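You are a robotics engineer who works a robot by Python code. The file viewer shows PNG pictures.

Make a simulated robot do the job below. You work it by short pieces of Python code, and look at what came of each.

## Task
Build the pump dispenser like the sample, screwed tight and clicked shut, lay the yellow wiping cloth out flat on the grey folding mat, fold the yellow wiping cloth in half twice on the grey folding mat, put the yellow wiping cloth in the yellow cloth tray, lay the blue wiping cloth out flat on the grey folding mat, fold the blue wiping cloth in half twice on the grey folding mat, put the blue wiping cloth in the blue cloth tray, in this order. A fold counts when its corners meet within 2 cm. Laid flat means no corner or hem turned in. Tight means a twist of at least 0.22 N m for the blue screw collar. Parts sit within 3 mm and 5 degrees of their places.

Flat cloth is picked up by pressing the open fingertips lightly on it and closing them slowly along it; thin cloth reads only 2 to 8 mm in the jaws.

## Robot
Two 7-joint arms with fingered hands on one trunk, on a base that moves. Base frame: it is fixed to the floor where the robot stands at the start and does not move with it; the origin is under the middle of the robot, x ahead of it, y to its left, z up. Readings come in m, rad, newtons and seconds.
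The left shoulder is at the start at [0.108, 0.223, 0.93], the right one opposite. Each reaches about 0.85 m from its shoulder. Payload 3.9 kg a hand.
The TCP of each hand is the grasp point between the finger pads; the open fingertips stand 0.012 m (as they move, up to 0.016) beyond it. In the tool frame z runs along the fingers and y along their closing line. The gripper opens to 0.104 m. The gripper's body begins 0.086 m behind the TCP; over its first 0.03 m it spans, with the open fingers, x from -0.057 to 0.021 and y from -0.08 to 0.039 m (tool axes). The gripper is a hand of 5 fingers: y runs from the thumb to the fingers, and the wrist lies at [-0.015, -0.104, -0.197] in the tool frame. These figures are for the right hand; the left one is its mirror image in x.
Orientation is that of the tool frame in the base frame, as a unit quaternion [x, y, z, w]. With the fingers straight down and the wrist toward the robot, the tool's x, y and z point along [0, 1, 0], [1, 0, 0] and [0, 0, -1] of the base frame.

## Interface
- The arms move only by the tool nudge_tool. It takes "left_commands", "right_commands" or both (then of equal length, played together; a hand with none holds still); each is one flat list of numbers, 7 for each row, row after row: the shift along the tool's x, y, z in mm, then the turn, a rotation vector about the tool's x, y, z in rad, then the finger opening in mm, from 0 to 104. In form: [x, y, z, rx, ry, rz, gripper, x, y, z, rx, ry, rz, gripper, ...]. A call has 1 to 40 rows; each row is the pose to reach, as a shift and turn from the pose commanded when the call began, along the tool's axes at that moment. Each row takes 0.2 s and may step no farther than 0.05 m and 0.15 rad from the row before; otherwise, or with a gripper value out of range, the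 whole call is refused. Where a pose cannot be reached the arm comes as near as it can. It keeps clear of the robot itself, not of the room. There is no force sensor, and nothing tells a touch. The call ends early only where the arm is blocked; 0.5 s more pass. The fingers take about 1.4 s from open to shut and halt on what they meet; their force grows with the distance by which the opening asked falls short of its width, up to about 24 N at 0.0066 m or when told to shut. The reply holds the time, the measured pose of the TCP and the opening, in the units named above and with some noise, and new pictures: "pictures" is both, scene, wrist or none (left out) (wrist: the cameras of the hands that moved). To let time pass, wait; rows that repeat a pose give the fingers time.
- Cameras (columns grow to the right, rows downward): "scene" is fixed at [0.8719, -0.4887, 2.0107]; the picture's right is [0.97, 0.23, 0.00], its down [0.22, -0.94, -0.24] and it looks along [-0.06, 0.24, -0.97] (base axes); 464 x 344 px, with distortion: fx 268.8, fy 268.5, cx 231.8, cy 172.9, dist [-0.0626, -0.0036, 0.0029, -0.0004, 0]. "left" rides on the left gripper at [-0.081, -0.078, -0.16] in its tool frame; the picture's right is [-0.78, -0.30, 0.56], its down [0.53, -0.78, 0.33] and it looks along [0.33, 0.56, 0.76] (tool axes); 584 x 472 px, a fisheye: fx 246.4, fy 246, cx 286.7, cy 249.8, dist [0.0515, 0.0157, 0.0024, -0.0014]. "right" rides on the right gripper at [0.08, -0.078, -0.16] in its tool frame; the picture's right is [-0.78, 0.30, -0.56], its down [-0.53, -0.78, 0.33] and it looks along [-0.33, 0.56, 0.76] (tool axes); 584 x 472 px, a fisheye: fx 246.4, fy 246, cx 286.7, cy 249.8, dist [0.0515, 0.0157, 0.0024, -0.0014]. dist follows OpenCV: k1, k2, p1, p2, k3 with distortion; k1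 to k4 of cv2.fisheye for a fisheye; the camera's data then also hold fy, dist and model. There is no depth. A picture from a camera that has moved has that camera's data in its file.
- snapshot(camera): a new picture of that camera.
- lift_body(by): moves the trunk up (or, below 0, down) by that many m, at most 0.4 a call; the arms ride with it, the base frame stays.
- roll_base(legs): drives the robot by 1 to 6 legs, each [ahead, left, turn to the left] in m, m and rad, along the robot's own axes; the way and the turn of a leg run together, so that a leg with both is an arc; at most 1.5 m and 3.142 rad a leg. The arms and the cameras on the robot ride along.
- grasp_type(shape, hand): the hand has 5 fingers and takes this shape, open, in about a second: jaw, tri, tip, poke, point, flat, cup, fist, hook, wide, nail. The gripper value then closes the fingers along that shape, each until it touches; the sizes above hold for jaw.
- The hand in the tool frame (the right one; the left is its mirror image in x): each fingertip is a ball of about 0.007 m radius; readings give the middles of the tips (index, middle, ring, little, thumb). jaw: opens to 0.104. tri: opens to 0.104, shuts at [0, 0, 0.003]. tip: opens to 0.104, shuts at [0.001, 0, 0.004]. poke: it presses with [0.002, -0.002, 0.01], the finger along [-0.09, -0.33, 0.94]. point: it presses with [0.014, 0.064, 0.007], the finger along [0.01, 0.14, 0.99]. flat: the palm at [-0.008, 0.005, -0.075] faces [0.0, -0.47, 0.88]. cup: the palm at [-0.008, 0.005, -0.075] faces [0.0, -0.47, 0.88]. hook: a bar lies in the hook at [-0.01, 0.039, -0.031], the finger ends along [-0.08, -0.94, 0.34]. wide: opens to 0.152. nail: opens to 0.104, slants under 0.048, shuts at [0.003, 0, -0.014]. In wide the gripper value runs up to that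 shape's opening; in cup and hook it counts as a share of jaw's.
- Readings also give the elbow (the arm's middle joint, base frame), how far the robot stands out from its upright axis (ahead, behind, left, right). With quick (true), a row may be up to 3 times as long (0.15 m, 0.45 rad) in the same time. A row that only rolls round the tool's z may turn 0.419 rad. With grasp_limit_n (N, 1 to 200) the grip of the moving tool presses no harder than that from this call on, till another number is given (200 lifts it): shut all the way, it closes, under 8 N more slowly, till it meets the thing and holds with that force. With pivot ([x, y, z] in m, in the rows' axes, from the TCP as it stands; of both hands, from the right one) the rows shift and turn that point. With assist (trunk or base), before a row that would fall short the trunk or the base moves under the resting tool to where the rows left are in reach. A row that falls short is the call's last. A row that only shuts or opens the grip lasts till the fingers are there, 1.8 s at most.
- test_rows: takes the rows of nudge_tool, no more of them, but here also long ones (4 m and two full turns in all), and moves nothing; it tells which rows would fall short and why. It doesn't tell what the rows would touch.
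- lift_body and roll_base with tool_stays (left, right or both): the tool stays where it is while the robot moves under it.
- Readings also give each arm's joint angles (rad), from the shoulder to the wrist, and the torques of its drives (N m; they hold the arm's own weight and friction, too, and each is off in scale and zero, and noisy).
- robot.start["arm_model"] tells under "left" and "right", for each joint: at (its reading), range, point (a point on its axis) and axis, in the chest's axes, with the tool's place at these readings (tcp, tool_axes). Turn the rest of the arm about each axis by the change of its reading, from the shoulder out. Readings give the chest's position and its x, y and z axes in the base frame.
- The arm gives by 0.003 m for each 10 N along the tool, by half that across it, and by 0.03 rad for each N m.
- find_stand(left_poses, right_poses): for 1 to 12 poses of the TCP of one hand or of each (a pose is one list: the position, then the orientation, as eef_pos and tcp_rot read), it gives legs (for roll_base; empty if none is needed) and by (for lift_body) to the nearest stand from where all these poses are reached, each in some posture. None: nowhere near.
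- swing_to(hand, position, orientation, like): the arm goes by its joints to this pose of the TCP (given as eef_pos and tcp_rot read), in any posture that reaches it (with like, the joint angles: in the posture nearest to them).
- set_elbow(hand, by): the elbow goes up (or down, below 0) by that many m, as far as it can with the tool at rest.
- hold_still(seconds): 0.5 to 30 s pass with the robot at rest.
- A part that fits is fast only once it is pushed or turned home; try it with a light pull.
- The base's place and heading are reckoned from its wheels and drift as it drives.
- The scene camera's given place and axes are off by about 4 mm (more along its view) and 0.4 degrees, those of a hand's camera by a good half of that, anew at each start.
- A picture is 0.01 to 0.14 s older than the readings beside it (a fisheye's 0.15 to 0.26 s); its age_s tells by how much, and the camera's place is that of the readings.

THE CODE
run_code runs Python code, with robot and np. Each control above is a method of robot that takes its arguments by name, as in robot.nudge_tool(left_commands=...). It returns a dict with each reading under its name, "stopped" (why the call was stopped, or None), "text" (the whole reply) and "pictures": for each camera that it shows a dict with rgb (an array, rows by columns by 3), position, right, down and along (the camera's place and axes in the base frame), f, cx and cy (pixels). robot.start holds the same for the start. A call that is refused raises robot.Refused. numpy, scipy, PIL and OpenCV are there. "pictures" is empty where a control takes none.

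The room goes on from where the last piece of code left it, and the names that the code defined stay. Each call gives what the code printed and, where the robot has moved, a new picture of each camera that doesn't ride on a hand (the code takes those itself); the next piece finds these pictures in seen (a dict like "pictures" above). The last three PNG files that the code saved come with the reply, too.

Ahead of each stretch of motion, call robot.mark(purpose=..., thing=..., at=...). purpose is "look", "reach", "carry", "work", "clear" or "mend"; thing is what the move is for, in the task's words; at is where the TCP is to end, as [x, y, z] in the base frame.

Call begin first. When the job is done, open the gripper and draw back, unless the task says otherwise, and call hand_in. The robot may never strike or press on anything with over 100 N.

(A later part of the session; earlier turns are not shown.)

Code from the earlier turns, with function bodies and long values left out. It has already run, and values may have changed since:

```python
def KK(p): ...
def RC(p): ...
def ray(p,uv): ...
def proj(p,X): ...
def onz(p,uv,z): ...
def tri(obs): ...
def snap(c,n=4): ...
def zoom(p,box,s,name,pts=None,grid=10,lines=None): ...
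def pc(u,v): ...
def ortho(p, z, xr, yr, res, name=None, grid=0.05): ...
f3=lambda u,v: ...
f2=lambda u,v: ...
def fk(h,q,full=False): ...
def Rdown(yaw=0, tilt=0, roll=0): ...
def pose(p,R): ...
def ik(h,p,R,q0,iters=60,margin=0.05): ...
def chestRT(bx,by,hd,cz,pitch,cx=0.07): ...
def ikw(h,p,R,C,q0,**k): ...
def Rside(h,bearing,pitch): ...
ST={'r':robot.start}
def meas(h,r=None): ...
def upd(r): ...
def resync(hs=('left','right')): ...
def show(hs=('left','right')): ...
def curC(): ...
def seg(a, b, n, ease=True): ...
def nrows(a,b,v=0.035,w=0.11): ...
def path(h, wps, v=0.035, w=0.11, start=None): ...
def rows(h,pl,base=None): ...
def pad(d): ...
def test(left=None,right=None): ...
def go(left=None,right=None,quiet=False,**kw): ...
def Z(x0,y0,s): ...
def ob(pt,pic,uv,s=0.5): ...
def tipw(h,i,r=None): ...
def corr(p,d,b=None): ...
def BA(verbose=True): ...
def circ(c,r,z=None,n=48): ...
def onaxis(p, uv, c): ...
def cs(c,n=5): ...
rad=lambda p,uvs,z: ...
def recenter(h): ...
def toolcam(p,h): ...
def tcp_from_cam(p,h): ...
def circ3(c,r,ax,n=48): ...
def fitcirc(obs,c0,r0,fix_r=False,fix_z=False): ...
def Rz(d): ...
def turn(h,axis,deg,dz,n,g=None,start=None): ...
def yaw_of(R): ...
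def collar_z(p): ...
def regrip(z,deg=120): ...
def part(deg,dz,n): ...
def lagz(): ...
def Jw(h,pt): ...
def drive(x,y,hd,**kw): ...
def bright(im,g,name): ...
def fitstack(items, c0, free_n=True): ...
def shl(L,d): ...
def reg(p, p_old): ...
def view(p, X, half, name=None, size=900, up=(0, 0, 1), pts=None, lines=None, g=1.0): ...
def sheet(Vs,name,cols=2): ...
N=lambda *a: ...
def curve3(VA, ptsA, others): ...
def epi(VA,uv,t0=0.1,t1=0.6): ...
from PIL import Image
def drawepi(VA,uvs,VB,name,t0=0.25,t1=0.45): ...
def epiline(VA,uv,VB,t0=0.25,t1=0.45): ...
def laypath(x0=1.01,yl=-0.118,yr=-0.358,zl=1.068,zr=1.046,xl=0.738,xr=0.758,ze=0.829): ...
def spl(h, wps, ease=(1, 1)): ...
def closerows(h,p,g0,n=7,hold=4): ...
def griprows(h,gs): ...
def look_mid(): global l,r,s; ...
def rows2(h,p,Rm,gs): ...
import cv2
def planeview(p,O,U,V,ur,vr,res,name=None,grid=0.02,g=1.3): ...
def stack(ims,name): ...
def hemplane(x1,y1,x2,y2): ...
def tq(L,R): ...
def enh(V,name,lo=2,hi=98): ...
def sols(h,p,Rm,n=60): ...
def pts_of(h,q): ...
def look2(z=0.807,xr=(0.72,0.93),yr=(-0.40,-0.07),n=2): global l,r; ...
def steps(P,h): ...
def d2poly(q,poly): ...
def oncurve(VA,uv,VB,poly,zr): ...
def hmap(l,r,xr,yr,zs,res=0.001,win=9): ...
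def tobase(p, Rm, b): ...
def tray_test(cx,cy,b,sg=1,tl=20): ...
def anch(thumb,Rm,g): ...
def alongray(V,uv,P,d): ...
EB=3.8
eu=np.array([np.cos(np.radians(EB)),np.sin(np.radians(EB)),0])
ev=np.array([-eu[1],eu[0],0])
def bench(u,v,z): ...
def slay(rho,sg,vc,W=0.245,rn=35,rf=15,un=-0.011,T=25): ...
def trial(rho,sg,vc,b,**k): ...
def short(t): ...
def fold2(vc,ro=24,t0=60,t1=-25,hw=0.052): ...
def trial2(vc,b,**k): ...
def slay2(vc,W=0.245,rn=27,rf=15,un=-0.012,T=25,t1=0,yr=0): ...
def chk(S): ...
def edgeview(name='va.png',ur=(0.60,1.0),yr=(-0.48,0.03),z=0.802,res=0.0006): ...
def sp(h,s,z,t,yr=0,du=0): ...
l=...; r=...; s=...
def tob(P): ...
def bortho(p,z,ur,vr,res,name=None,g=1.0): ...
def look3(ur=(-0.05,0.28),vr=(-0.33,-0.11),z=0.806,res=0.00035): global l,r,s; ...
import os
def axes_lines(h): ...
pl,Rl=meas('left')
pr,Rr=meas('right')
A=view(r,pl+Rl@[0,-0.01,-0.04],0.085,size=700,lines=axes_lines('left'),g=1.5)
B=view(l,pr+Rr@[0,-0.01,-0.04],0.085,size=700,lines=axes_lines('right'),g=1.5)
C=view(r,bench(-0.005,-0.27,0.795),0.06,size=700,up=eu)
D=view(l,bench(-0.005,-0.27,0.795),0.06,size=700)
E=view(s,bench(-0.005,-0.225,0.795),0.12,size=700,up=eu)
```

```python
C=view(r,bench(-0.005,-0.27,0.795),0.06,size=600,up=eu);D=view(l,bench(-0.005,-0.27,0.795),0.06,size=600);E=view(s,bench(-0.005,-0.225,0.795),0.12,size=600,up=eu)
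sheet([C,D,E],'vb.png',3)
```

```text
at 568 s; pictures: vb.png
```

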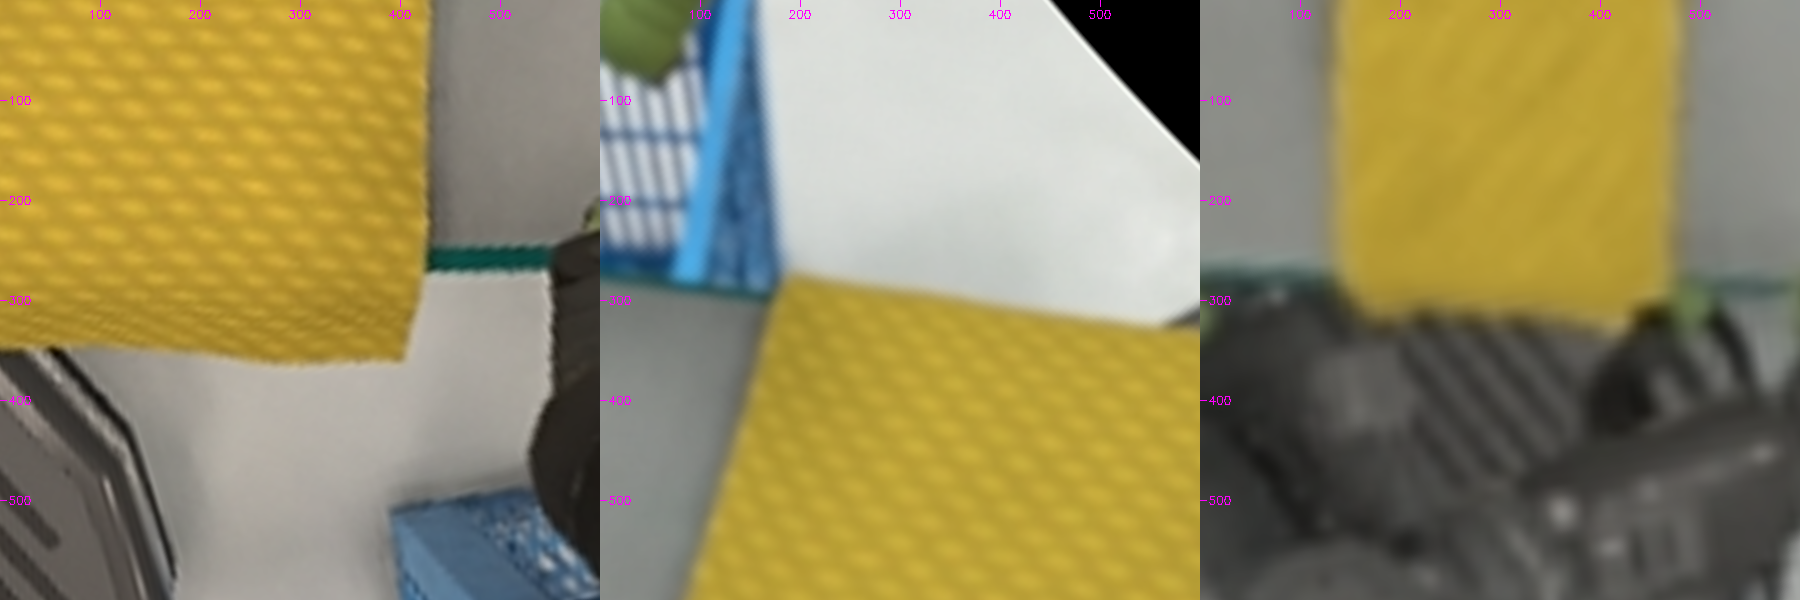

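```python
def f2pose(h,u,z,t,vc,ro=24,hw=0.052):
    sn=1 if h=='left' else -1
    return bench(u,vc+sn*hw,z),Rdown(EB,t,-sn*ro)
def trial3(b,t0,vc=-0.224,ro=24):
    out={}
    for h in ('left','right'):
        w=[]
        for (u,z,t,n) in ((0.03,0.89,35,8),(-0.05,0.82,t0,5),(0.004,0.795,t0,2),(-0.012,0.808,t0,2),(0.03,0.88,35,5),(0.11,0.925,5,5),(0.19,0.89,-15,5),(0.228,0.828,-27,4),(0.28,0.83,5,3)):
            w.append((*tobase(*f2pose(h,u,z,t,vc,ro),b),30,n))
        out[h]=spl(h,w)
    return tq(out['left'],out['right'])
for b in ((0.30,-0.14,0),(0.34,-0.14,0),(0.37,-0.14,0),(0.34,-0.14,-8)):
    for t0 in (60,68,75): print(b,t0,trial3(b,t0)[:200])
```

```text
(0.3, -0.14, 0) 60 every row is in reach
(0.3, -0.14, 0) 68 every row is in reach
(0.3, -0.14, 0) 75 every row is in reach
(0.34, -0.14, 0) 60 every row is in reach
(0.34, -0.14, 0) 68 every row is in reach
(0.34, -0.14, 0) 75 every row is in reach
(0.37, -0.14, 0) 60 every row is in reach
(0.37, -0.14, 0) 68 every row is in reach
(0.37, -0.14, 0) 75 every row is in reach
(0.34, -0.14, -8) 60 every row is in reach
(0.34, -0.14, -8) 68 every row is in reach
(0.34, -0.14, -8) 75 every row is in reach
at 568 s; pictures: scene
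```

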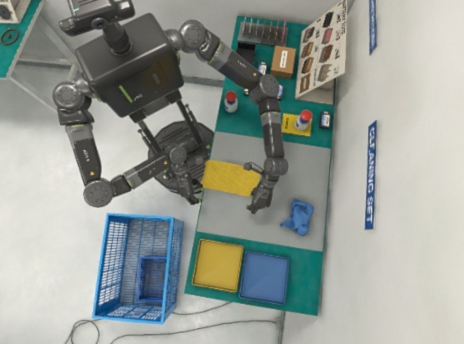

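```python
robot.mark(purpose='reach',thing='near end of the folded yellow wiping cloth',at=bench(-0.012,-0.224,0.808).round(3).tolist())
drive(0.34,-0.135,0)
look3((-0.06,0.32),(-0.42,-0.05),0.805,0.0006)
```

```text
left [0.9165 0.0099 0.8746] err mm [0. 0. 0.] rot [0. 0. 0.] w 0.0287 q [ 0.95  0.59 -1.04  1.17  1.54 -0.88 -0.36] tau [16.66, 2.7, 6.19, 4.09, 0.44, 0.7, 0.11] elb [0.5911, 0.2571, 1.0893]
right [ 0.7803 -0.1564  0.876 ] err mm [0. 0. 0.] rot [0. 0. 0.] w 0.0312 q [ 1.14  0.36 -1.8   1.93  0.25 -1.66  2.56] tau [13.8, 0.79, 6.37, 2.83, -0.77, -0.35, 0.06] elb [0.6336, -0.4553, 1.1058]
t 571.1 base [0.3439, -0.1331, -0.01] chest [0.3176, -0.1299, 1.2426]
left [ 0.2556 -0.0071  0.8746] [[0.2652, -0.0303, 0.8748], [0.2774, -0.0172, 0.8697], [0.2387, 0.0077, 0.8701]]
right [ 0.1087 -0.164   0.876 ] [[0.1313, -0.1728, 0.8778], [0.1204, -0.1842, 0.8705], [0.0939, -0.1465, 0.8716]]
at 571 s; pictures: scene, va.png
```

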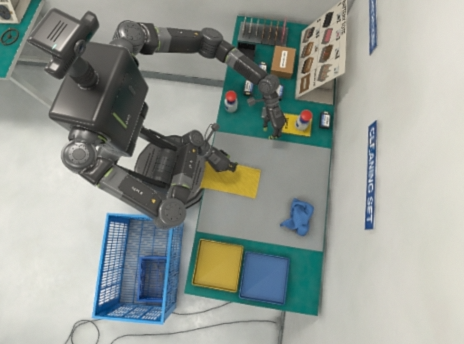

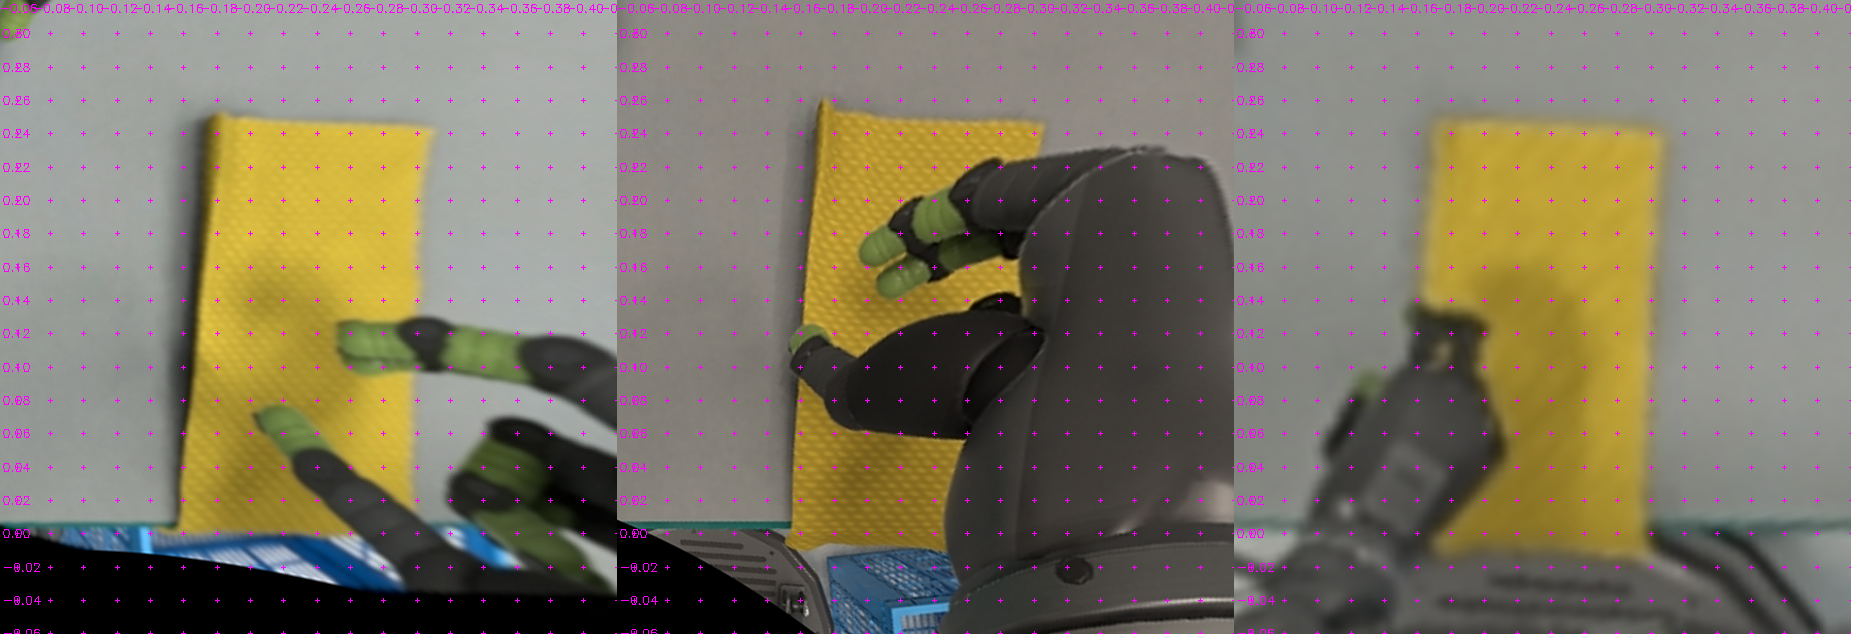

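```python
VC=-0.225
P={}
for h in ('left','right'):
    P[h]=spl(h,[(*f2pose(h,0.035,0.90,33,VC,24,0.062),42,8),(*f2pose(h,-0.045,0.85,60,VC,24,0.054),50,5),(*f2pose(h,-0.042,0.80,70,VC),50,3)])
    print(h,steps(P[h],h))
for a,b in zip(P['left'],P['right']): print(np.round(tob(a[0]),3),np.round(tob(b[0]),3),np.round(tob(a[0]+a[1]@[0,-a[2]/2000-0.007,0.003]),3),round(np.linalg.norm(a[0]+a[1]@[-0.081,-0.078,-0.16]-b[0]-b[1]@[0.08,-0.078,-0.16]),3))
print(tq(P['left'],P['right']))
```

```text
left (np.float64(0.04261929821558974), 0.11182372046080803)
right (np.float64(0.024168791327535973), 0.11366667855429671)
[ 0.24  -0.02   0.878] [ 0.106 -0.175  0.879] [ 0.223 -0.007  0.872] 0.173
[ 0.217 -0.041  0.882] [ 0.1   -0.192  0.883] [ 0.198 -0.028  0.874] 0.162
[ 0.187 -0.065  0.886] [ 0.091 -0.212  0.887] [ 0.167 -0.055  0.877] 0.149
[ 0.155 -0.091  0.89 ] [ 0.081 -0.234  0.891] [ 0.134 -0.083  0.879] 0.135
[ 0.121 -0.116  0.894] [ 0.07  -0.254  0.894] [ 0.099 -0.11   0.881] 0.124
[ 0.088 -0.139  0.897] [ 0.058 -0.272  0.897] [ 0.066 -0.135  0.883] 0.115
[ 0.058 -0.155  0.899] [ 0.046 -0.283  0.899] [ 0.036 -0.153  0.883] 0.11
[ 0.035 -0.163  0.9  ] [ 0.035 -0.287  0.9  ] [ 0.013 -0.164  0.882] 0.107
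[ 0.014 -0.166  0.897] [ 0.02  -0.286  0.897] [-0.007 -0.167  0.877] 0.103
[-0.007 -0.168  0.889] [-0.001 -0.284  0.889] [-0.027 -0.169  0.866] 0.1
[-0.026 -0.169  0.877] [-0.022 -0.282  0.877] [-0.044 -0.17   0.852] 0.096
[-0.04  -0.17   0.863] [-0.038 -0.28   0.863] [-0.056 -0.171  0.836] 0.093
[-0.045 -0.171  0.85 ] [-0.045 -0.279  0.85 ] [-0.059 -0.172  0.821] 0.091
[-0.044 -0.172  0.833] [-0.044 -0.278  0.833] [-0.056 -0.173  0.803] 0.089
[-0.043 -0.173  0.813] [-0.043 -0.277  0.813] [-0.053 -0.174  0.782] 0.088
[-0.042 -0.173  0.8  ] [-0.042 -0.277  0.8  ] [-0.05  -0.174  0.769] 0.087
every row is in reach
at 571 s; pictures: scene
```

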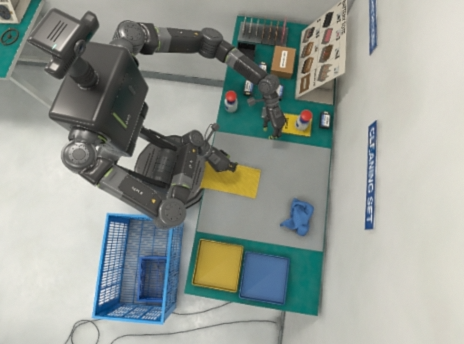

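```python
go(P['left'],P['right'])
l=cs('left',3);r=cs('right',3)
def edge_lines(zs=(0.80,0.79,0.78,0.77,0.76),u=0.003): return [np.array([bench(u,v,z) for v in np.linspace(-0.34,-0.11,12)]) for z in zs]
A=view(l,bench(-0.005,VC,0.79),0.10,size=900,g=1.2);B=view(r,bench(-0.005,VC,0.79),0.10,size=900,g=1.2)
sheet([A,B],'va.png');print(tob(l['position']),tob(r['position']))
for h in ('left','right'): print(h,tob(meas(h)[0]),[np.round(tob(tipw(h,i)),4).tolist() for i in (0,1,4)])
```

```text
left [ 0.6302 -0.1763  0.8007] err mm [-0.4 -0.9  0.7] rot [ 0.003 -0.007 -0.004] w 0.0488 q [-0.    0.25 -1.33  1.32 -2.08 -1.29  2.38] tau [2.48, -2.19, 0.43, 6.02, -0.82, -0.63, 0.09] elb [0.3601, 0.1522, 0.9211]
right [ 0.6375 -0.2808  0.7987] err mm [ 0.  -1.6 -1.3] rot [ 0.004 -0.003  0.   ] w 0.0491 q [ 0.5   0.71 -2.06  1.47 -1.72 -1.67  2.65] tau [6.59, 6.11, 2.78, 3.4, -0.55, -0.77, 0.14] elb [0.4658, -0.5565, 1.0108]
t 576.2 base [0.3439, -0.1332, -0.011] chest [0.3142, -0.1338, 1.2443]
[-0.235  -0.1829  0.7873] [-0.2387 -0.2676  0.7866]
left [-0.0424 -0.1739  0.8007] [[-0.0317, -0.1834, 0.8309], [-0.0248, -0.1677, 0.8281], [-0.051, -0.1745, 0.7686]]
right [-0.0421 -0.2786  0.7987] [[-0.0315, -0.2684, 0.8274], [-0.0241, -0.2852, 0.8264], [-0.0508, -0.2776, 0.7672]]
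at 576 s; pictures: scene, va.png
```

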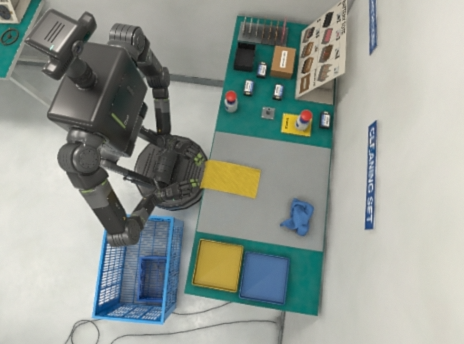

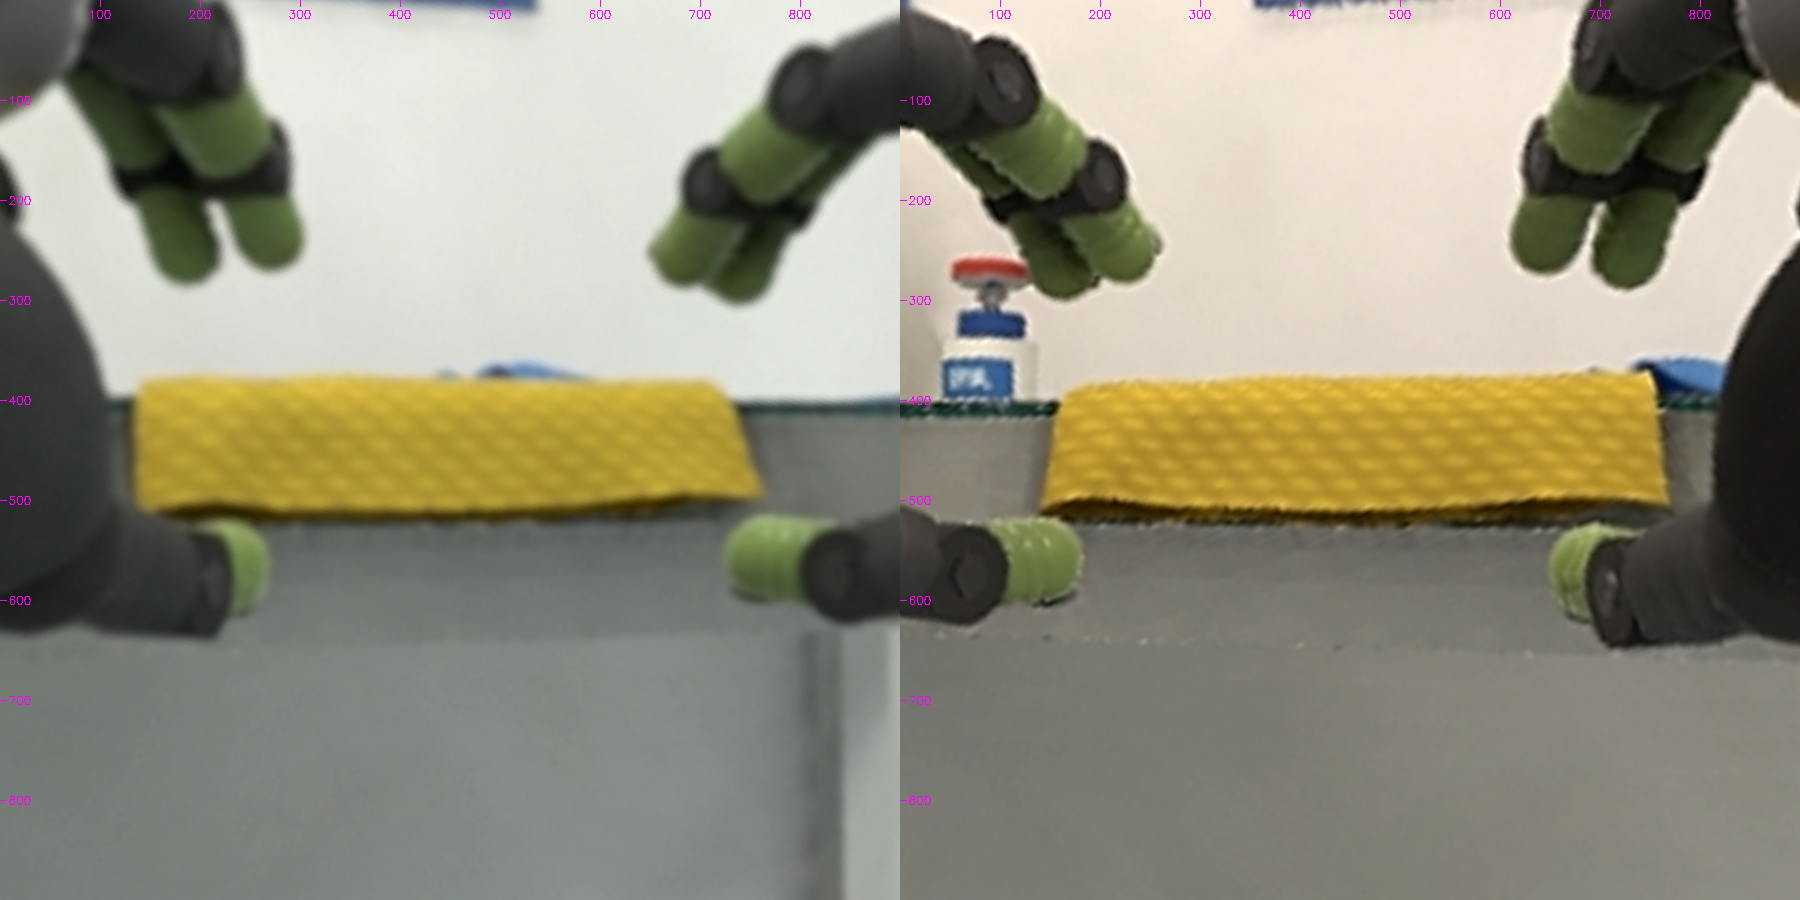

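```python
for nm,a,b in (('right tip',(762,498),(770,503)),('left tip',(138,513),(142,514)),('right top',(712,383),(752,373)),('left top',(140,382),(172,386))):
    X=tri([(A,a),(B,b)]);print(nm,X if isinstance(X,tuple) else '',tob(X[0] if isinstance(X,tuple) else X))
A2=view(l,bench(-0.01,-0.275,0.785),0.04,size=600,g=1.5);B2=view(r,bench(-0.01,-0.275,0.785),0.04,size=600,g=1.5)
A3=view(l,bench(-0.01,-0.175,0.785),0.04,size=600,g=1.5);B3=view(r,bench(-0.01,-0.175,0.785),0.04,size=600,g=1.5)
sheet([A3,A2,B3,B2],'va.png')
s=cs('scene',6);bortho(s,0.78,(-0.07,0.06),(-0.33,-0.12),0.00025,'vb.png');
```

```text
right tip (array([ 0.6603, -0.2925,  0.7793]), [array([0. , 0.6]), array([-0. , -0.7])]) [-0.0201 -0.2918  0.7793]
left tip (array([ 0.6498, -0.1611,  0.7767]), [array([-0. ,  3.5]), array([ 0.1, -3.1])]) [-0.0218 -0.16    0.7767]
right top (array([ 0.6833, -0.2899,  0.8066]), [array([ 0. , -0.9]), array([-0. ,  0.9])]) [ 0.003  -0.2907  0.8066]
left top (array([ 0.6679, -0.1582,  0.8048]), [array([ 0. , -2.1]), array([0. , 1.9])]) [-0.0036 -0.1584  0.8048]
at 576 s; pictures: va.png, vb.png
```

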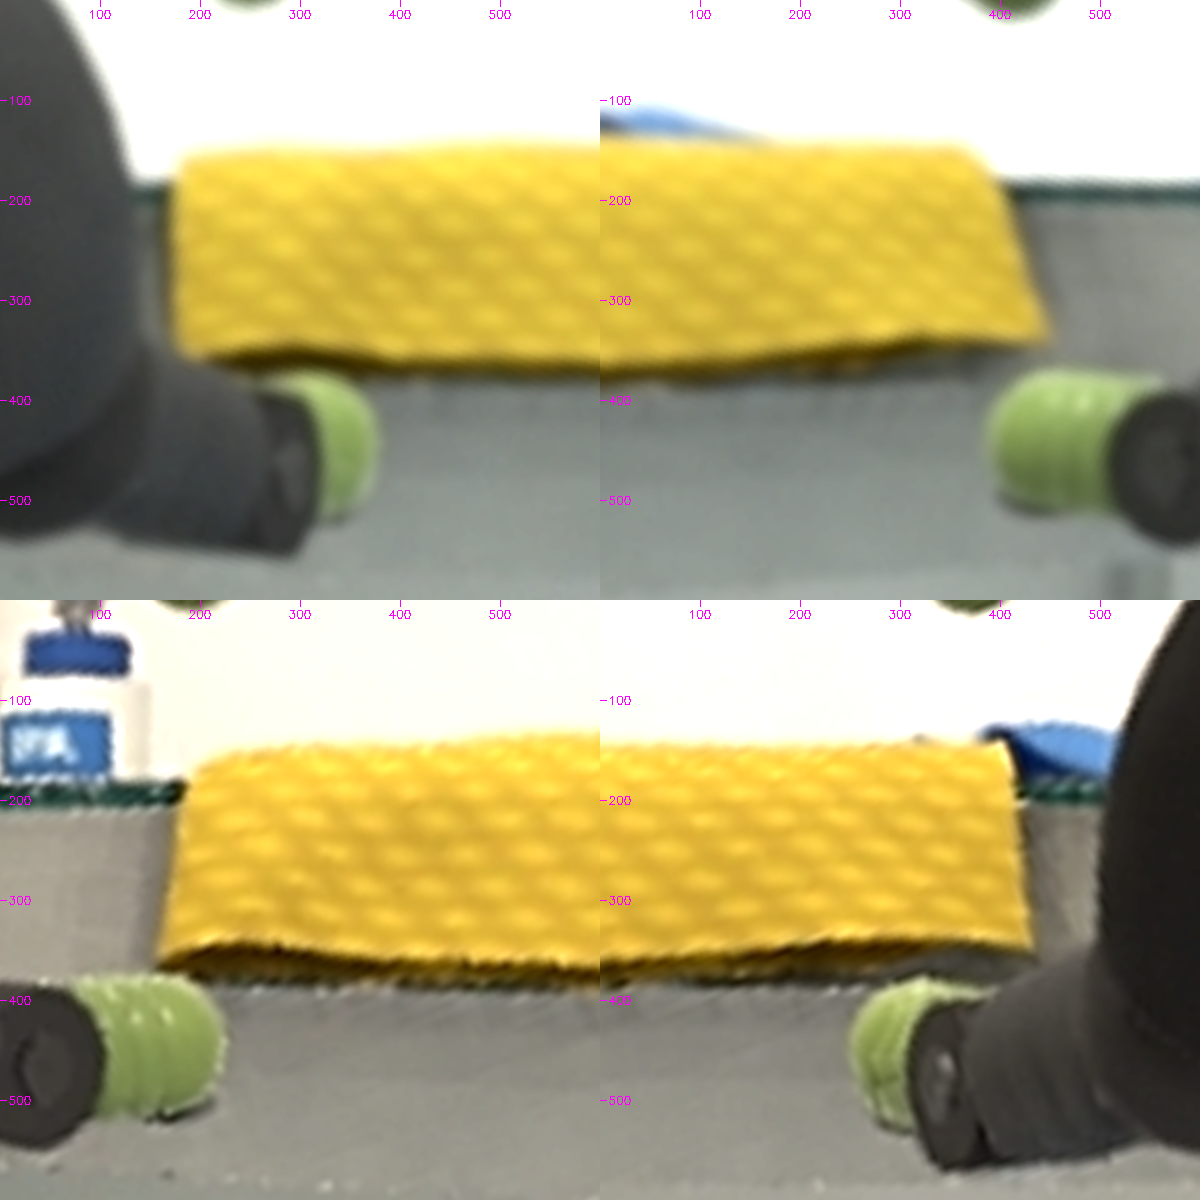

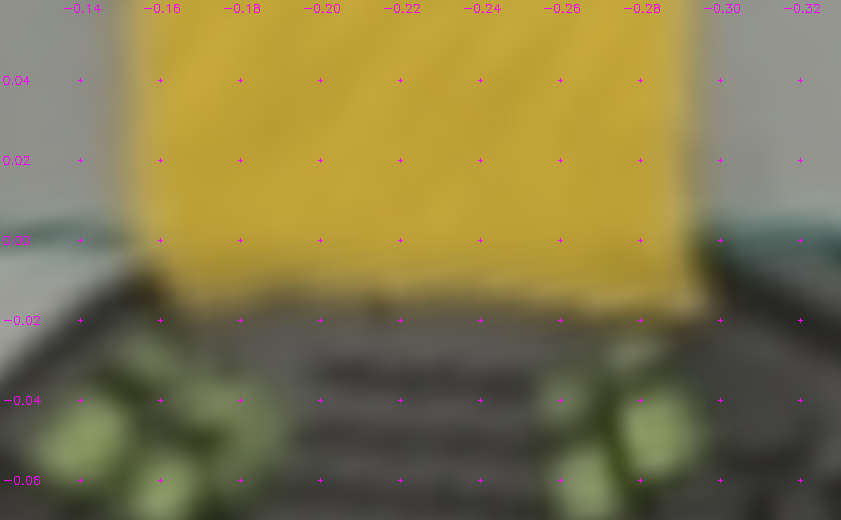

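```python
OFF={'left':np.array([0,0.001,-0.0005]),'right':np.array([0,0.0015,0.001])}
VH={'left':-0.176,'right':-0.272}
def thumbpose(h,u,z,w,t=70,ro=24,v=None):
    sn=1 if h=='left' else -1;Rm=Rdown(EB,t,-sn*ro)
    p=bench(u,0,z)-Rm@[0,-(w/2000+0.007),0.003];p=p+ev*((VH[h] if v is None else v)-tob(p)[1])
    return p+OFF[h],Rm,w
P={}
for h in VH:
    P[h]=spl(h,[(*thumbpose(h,u,z,w),n) for u,z,w,n in ((-0.028,0.761,50,2),(-0.0085,0.762,50,3),(-0.0095,0.768,45,2),(-0.016,0.774,39,2),(-0.020,0.783,32,2),(-0.018,0.792,26,2),(-0.0125,0.797,21,2))])
    print(steps(P[h],h))
go(P['left'],P['right'])
l=cs('left',3);r=cs('right',3)
A=view(l,bench(-0.005,VC,0.80),0.10,size=900,g=1.3);B=view(r,bench(-0.005,VC,0.80),0.10,size=900,g=1.2)
sheet([A,B],'va.png')
for h in ('left','right'): print(h,tob(meas(h)[0]),[np.round(tob(tipw(h,i)),4).tolist() for i in (0,1,4)])
s=cs('scene',6);bortho(s,0.805,(-0.07,0.28),(-0.35,-0.10),0.0005,'vb.png');
```

```text
(np.float64(0.012936612959543759), 3.9306753883470246e-16)
(np.float64(0.013065541678470478), 3.6222954911093966e-16)
left [ 0.6643 -0.1765  0.8133] err mm [ 0.7 -1.3 -0.6] rot [ 0.004 -0.006 -0.001] w 0.0246 q [ 0.05  0.26 -1.3   1.36 -2.03 -1.23  2.37] tau [3.38, -1.75, 0.91, 6.18, -0.85, -0.62, 0.1] elb [0.3784, 0.1545, 0.9223]
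right [ 0.6703 -0.2716  0.815 ] err mm [ 0.3 -1.1 -0.4] rot [ 0.004 -0.001  0.002] w 0.0238 q [ 0.56  0.72 -2.01  1.52 -1.69 -1.59  2.65] tau [7.53, 5.74, 3.3, 4.0, -0.66, -0.86, 0.05] elb [0.4797, -0.5586, 1.0188]
t 579.7 base [0.3439, -0.1332, -0.011] chest [0.3144, -0.1339, 1.2443]
left [-0.0084 -0.1763  0.8133] [[-0.0016, -0.1866, 0.8312], [0.0051, -0.1699, 0.8286], [-0.0118, -0.1775, 0.7942]]
right [-0.0087 -0.2716  0.815 ] [[-0.003, -0.2635, 0.8321], [0.0039, -0.2792, 0.8306], [-0.0116, -0.2702, 0.7988]]
at 580 s; pictures: scene, va.png, vb.png
```

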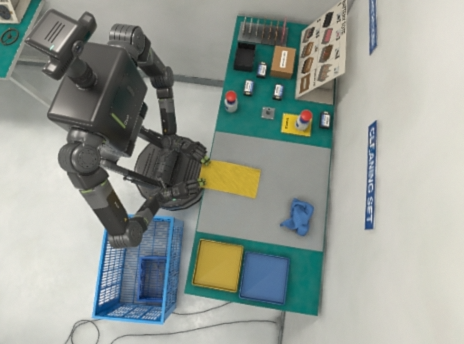

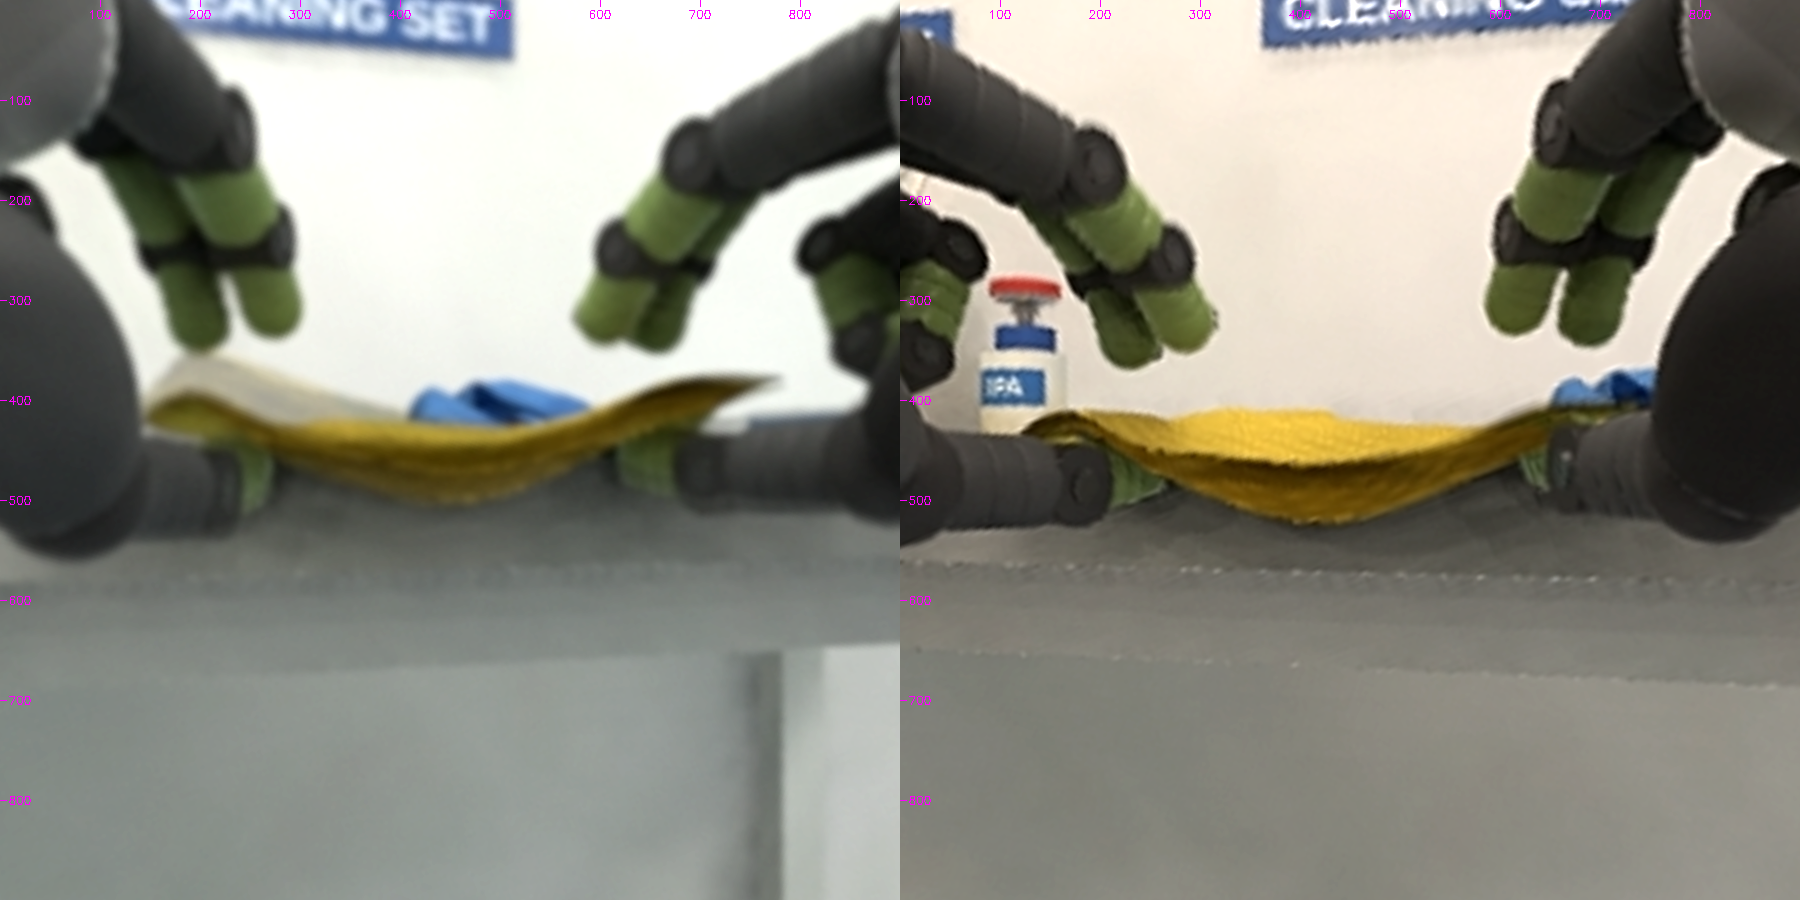

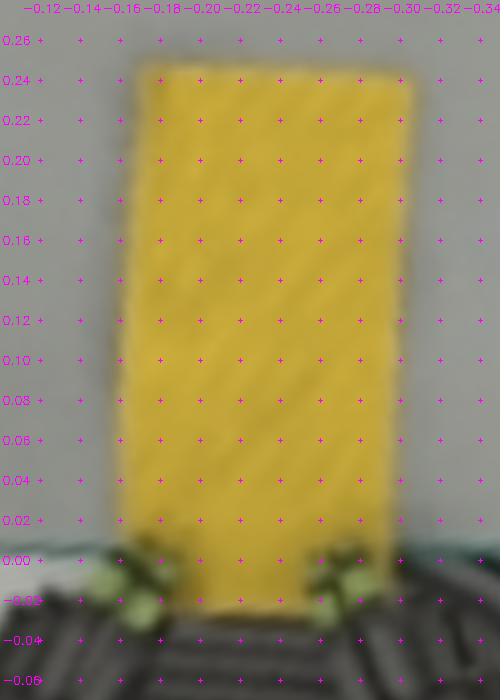

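```python
P={}
for h in VH:
    P[h]=spl(h,[(*thumbpose(h,-0.0125,0.799,10),2),(*thumbpose(h,-0.0125,0.800,0),2)])
    P[h]+= [list(P[h][-1])]*2
go(P['left'],P['right'],grasp_limit_n=9)
l=cs('left',3);r=cs('right',3)
Vs=[view(p,bench(-0.015,v,0.805),0.04,size=600,g=1.3) for p in (l,r) for v in (-0.175,-0.225,-0.275)]
sheet(Vs,'va.png',3)
for h in ('left','right'): print(h,tob(meas(h)[0]),[np.round(tob(tipw(h,i)),4).tolist() for i in (0,1,4)])
```

```text
left [ 0.6602 -0.1766  0.8063] err mm [ 0.2 -1.1 -0.7] rot [ 0.004 -0.006 -0.001] w 0.0 q [ 0.05  0.25 -1.31  1.33 -2.04 -1.24  2.38] tau [3.22, -1.45, 0.89, 5.62, -0.74, -0.62, 0.12] elb [0.377, 0.1534, 0.9195]
right [ 0.6649 -0.2728  0.8076] err mm [-1.5 -2.1 -0.9] rot [ 0.005 -0.005  0.002] w 0.0 q [ 0.54  0.71 -2.01  1.49 -1.7  -1.6   2.66] tau [7.04, 5.64, 3.08, 3.56, -0.54, -0.86, 0.09] elb [0.4786, -0.555, 1.0164]
t 582.1 base [0.3439, -0.1332, -0.011] chest [0.3143, -0.1338, 1.2443]
left [-0.0125 -0.1762  0.8063] [[-0.0097, -0.1878, 0.8112], [-0.0031, -0.1702, 0.8081], [-0.0112, -0.1786, 0.796]]
right [-0.0142 -0.2725  0.8076] [[-0.0118, -0.2612, 0.812], [-0.0053, -0.2776, 0.8098], [-0.0134, -0.2713, 0.7975]]
at 583 s; pictures: scene, va.png
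```

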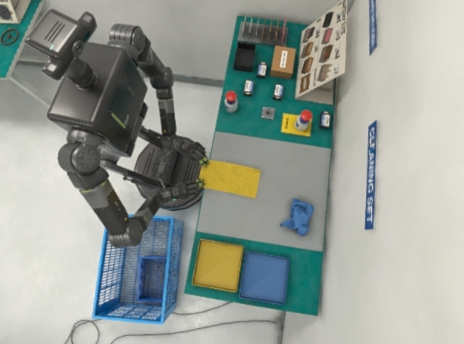

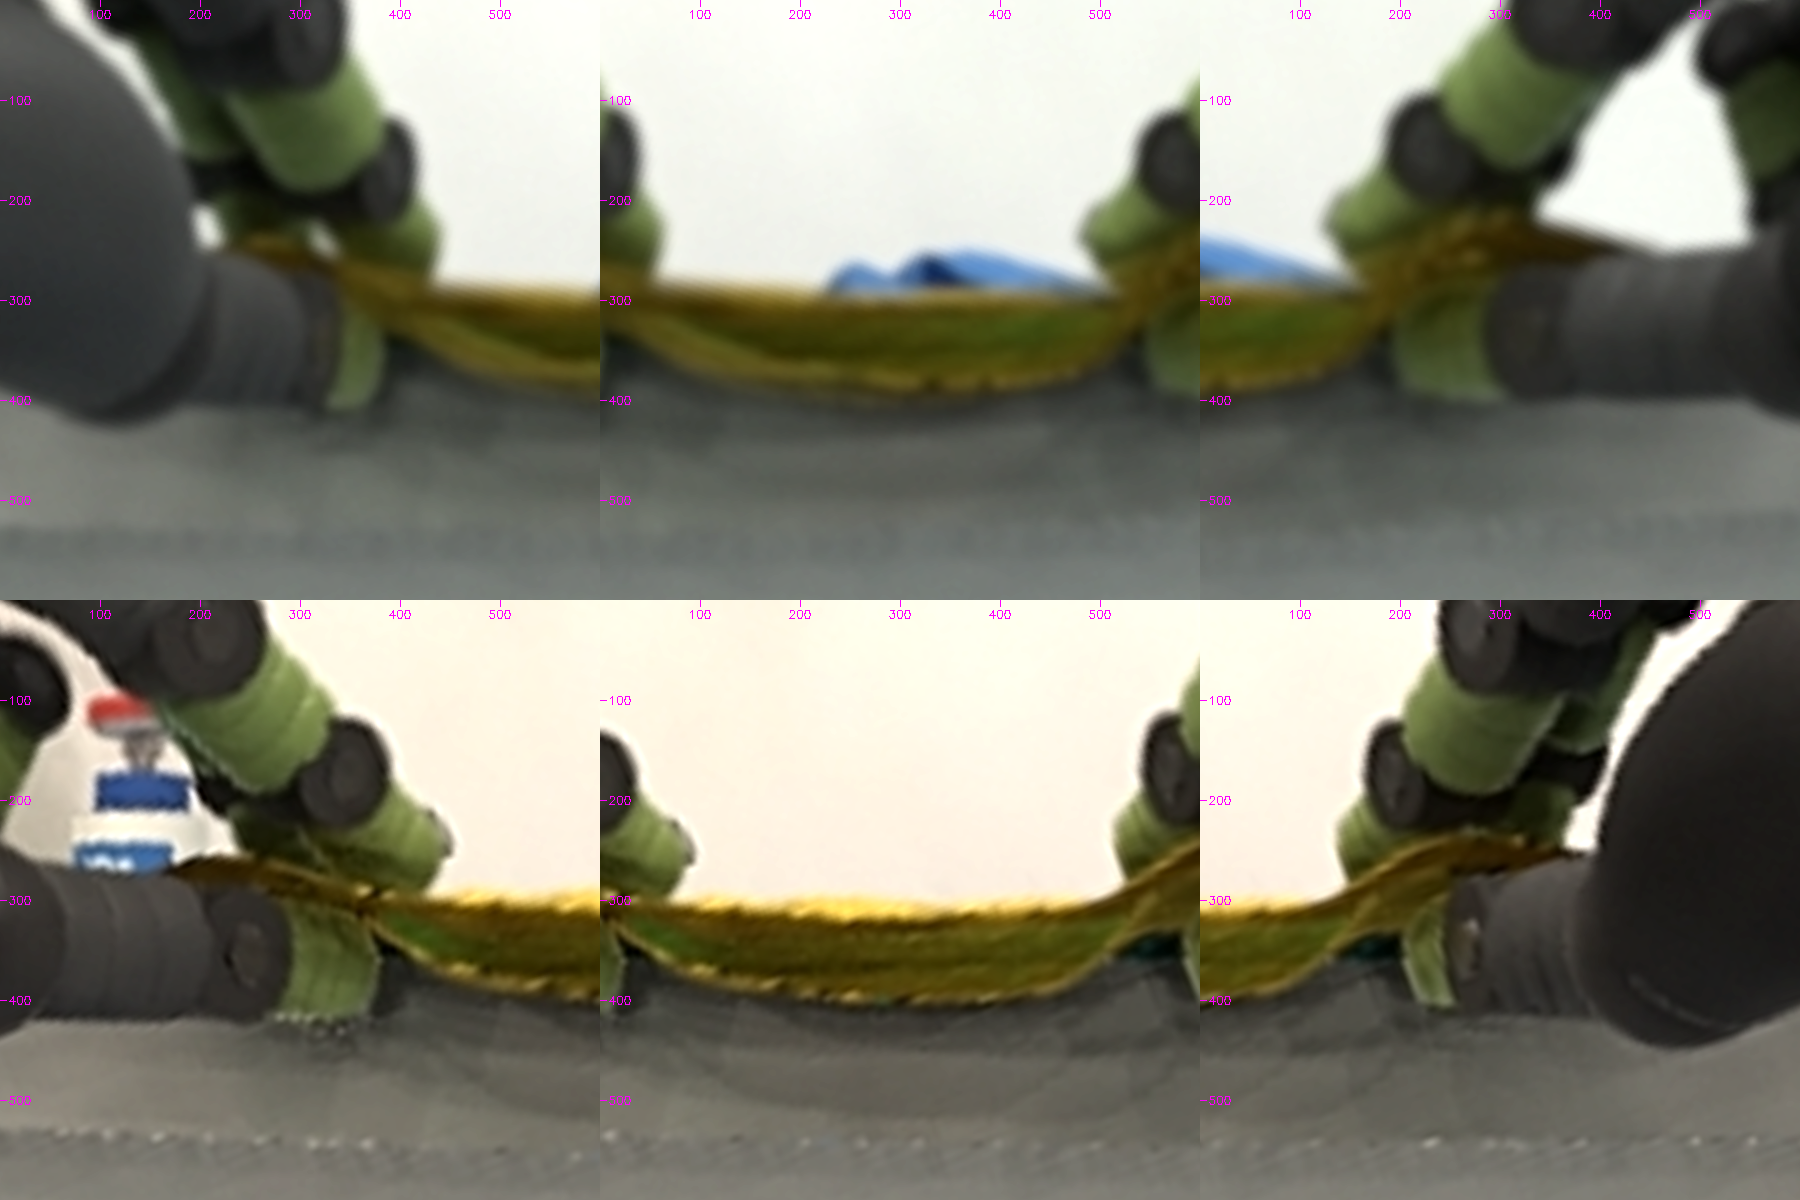

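```python
robot.mark(purpose='work',thing='yellow wiping cloth, second fold',at=bench(0.224,-0.232,0.83).round(3).tolist())
def arcpose(h,u,z,t,f,ro=24):
    sn=1 if h=='left' else -1
    v=VH[h]+f*(-0.008)+sn*0.001
    return bench(u+sn*0.002*f,v,z)+OFF[h],Rdown(EB-2*f,t,-sn*ro),0
P={}
for h in VH:
    P[h]=spl(h,[(*arcpose(h,*a),n) for a,n in (((-0.006,0.832,58,0.05),3),((0.035,0.882,33,0.25),5),((0.11,0.915,3,0.55),6),((0.165,0.90,-14,0.8),4),((0.197,0.868,-23,0.95),3))])
    print(steps(P[h],h))
go(P['left'],P['right'])
look3((0.04,0.30),(-0.34,-0.13),0.807,0.00035)
Image.fromarray(np.hstack([l['rgb'],r['rgb']])).save('vb.png')
```

```text
(np.float64(0.018037395744521796), 0.08728351364850266)
(np.float64(0.01788350378227068), 0.08728351364850262)
left [ 0.8713 -0.1714  0.8673] err mm [-0.3 -3.4 -0.2] rot [-0.     0.003  0.001] w 0.0 q [ 0.78  0.07 -0.72  1.21  0.61 -1.36  0.9 ] tau [15.09, 0.21, 3.45, 5.72, -0.4, 0.45, 0.06] elb [0.5983, 0.0978, 1.0243]
right [ 0.8773 -0.2673  0.8683] err mm [ 3.  -1.7 -0.7] rot [0.001 0.002 0.   ] w 0.0 q [ 1.52  0.56 -2.08  1.29  1.83 -0.62  0.78] tau [17.61, 2.57, 6.03, -1.33, -0.21, 0.31, 0.04] elb [0.6367, -0.5173, 1.2201]
t 587.6 base [0.3439, -0.1332, -0.011] chest [0.3173, -0.1319, 1.246]
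left [ 0.1985 -0.185   0.8673] [[0.2018, -0.1958, 0.8668], [0.1998, -0.1798, 0.8586], [0.1884, -0.1864, 0.8655]]
right [ 0.1981 -0.281   0.8683] [[0.2014, -0.2702, 0.8656], [0.1997, -0.2877, 0.8592], [0.1885, -0.2808, 0.8681]]
at 588 s; pictures: scene, va.png, vb.png
```

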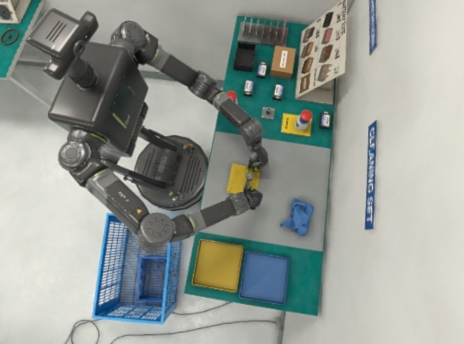

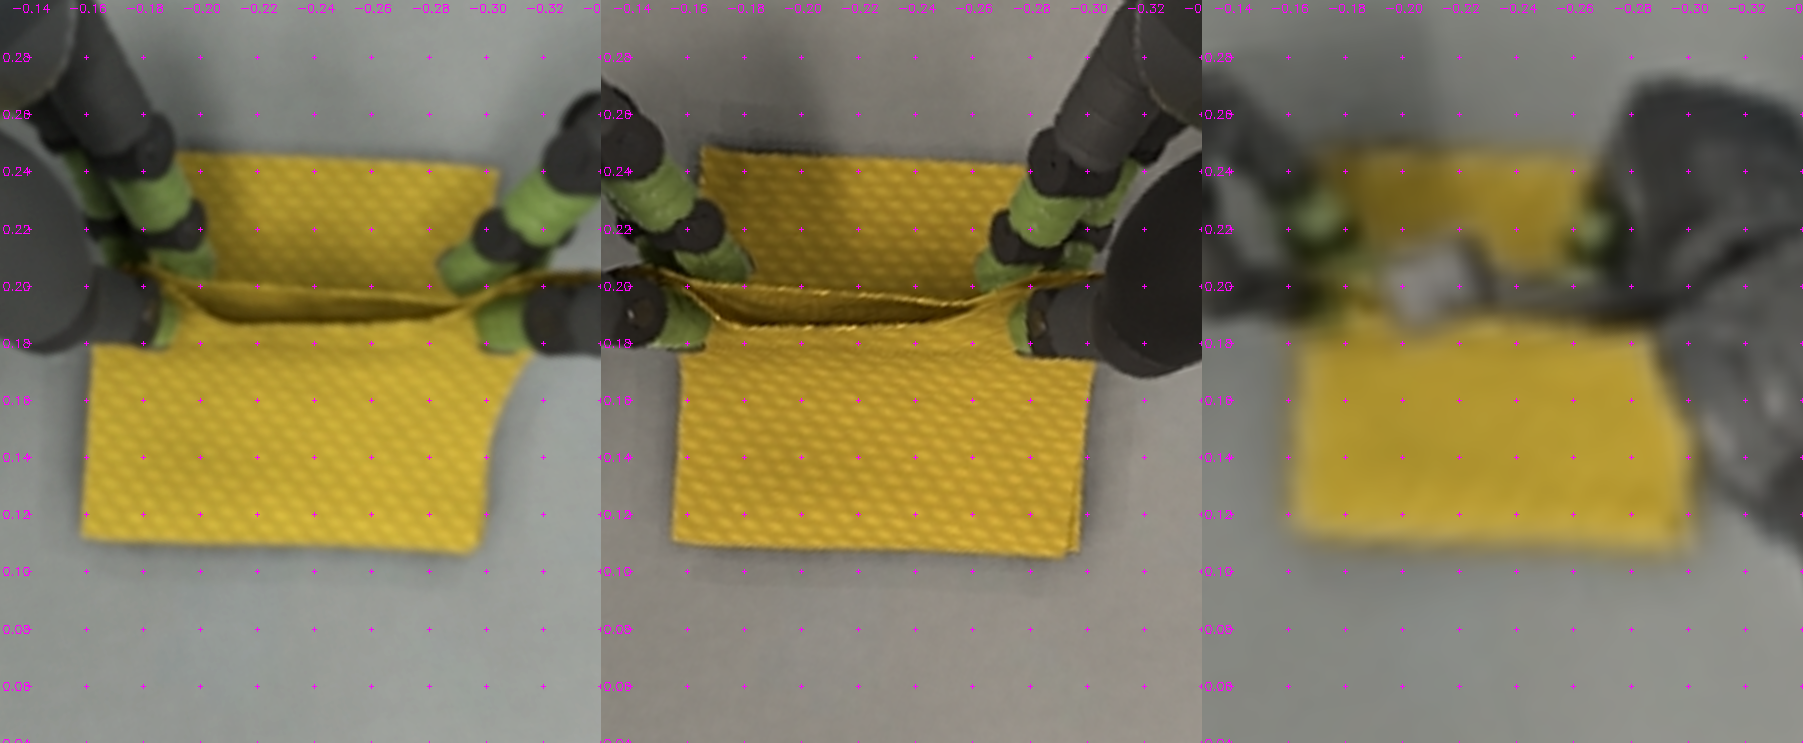

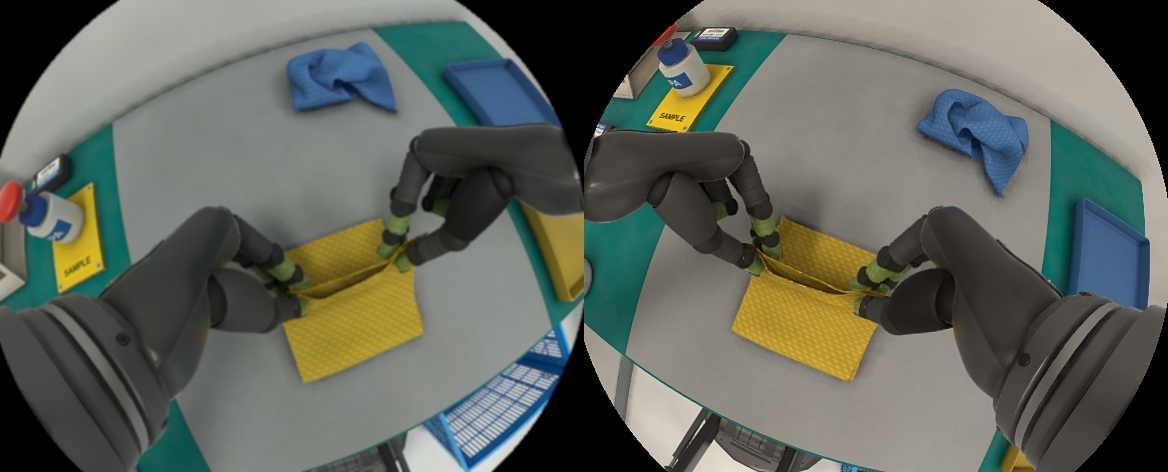

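```python
P={}
for h in VH:
    P[h]=spl(h,[(*arcpose(h,*a),n) for a,n in (((0.214,0.848,-26,1),2),((0.2225,0.831,-28,1),3))])
go(P['left'],P['right'])
look3((0.08,0.28),(-0.33,-0.14),0.809,0.00032)
A=view(l,bench(0.22,-0.29,0.82),0.05,size=700,up=eu,g=1.3);B=view(r,bench(0.22,-0.175,0.82),0.05,size=700,up=eu,g=1.3)
sheet([B,A],'vb.png')
```

```text
left [ 0.8985 -0.1677  0.8286] err mm [ 1.4 -1.  -1.9] rot [ 0.003 -0.005  0.001] w 0.0 q [ 0.87 -0.02 -0.69  0.86  0.67 -1.25  0.76] tau [16.26, -0.28, 2.63, 5.85, -0.34, 0.3, 0.04] elb [0.6153, 0.0698, 1.0451]
right [ 0.9011 -0.265   0.8324] err mm [ 1.5 -0.7  0.4] rot [ 0.006 -0.002  0.002] w 0.0 q [ 1.37  0.42 -1.95  0.95  1.98 -0.76  0.54] tau [19.52, 3.48, 4.94, -1.02, -0.22, 0.38, 0.04] elb [0.6502, -0.473, 1.1757]
t 589.0 base [0.3439, -0.1332, -0.011] chest [0.3174, -0.1317, 1.246]
left [ 0.2259 -0.1831  0.8286] [[0.2291, -0.1939, 0.8277], [0.2265, -0.1779, 0.8198], [0.2157, -0.1844, 0.8276]]
right [ 0.222  -0.2803  0.8324] [[0.2251, -0.2694, 0.8295], [0.2228, -0.2869, 0.8232], [0.2124, -0.2801, 0.833]]
at 589 s; pictures: scene, va.png, vb.png
```

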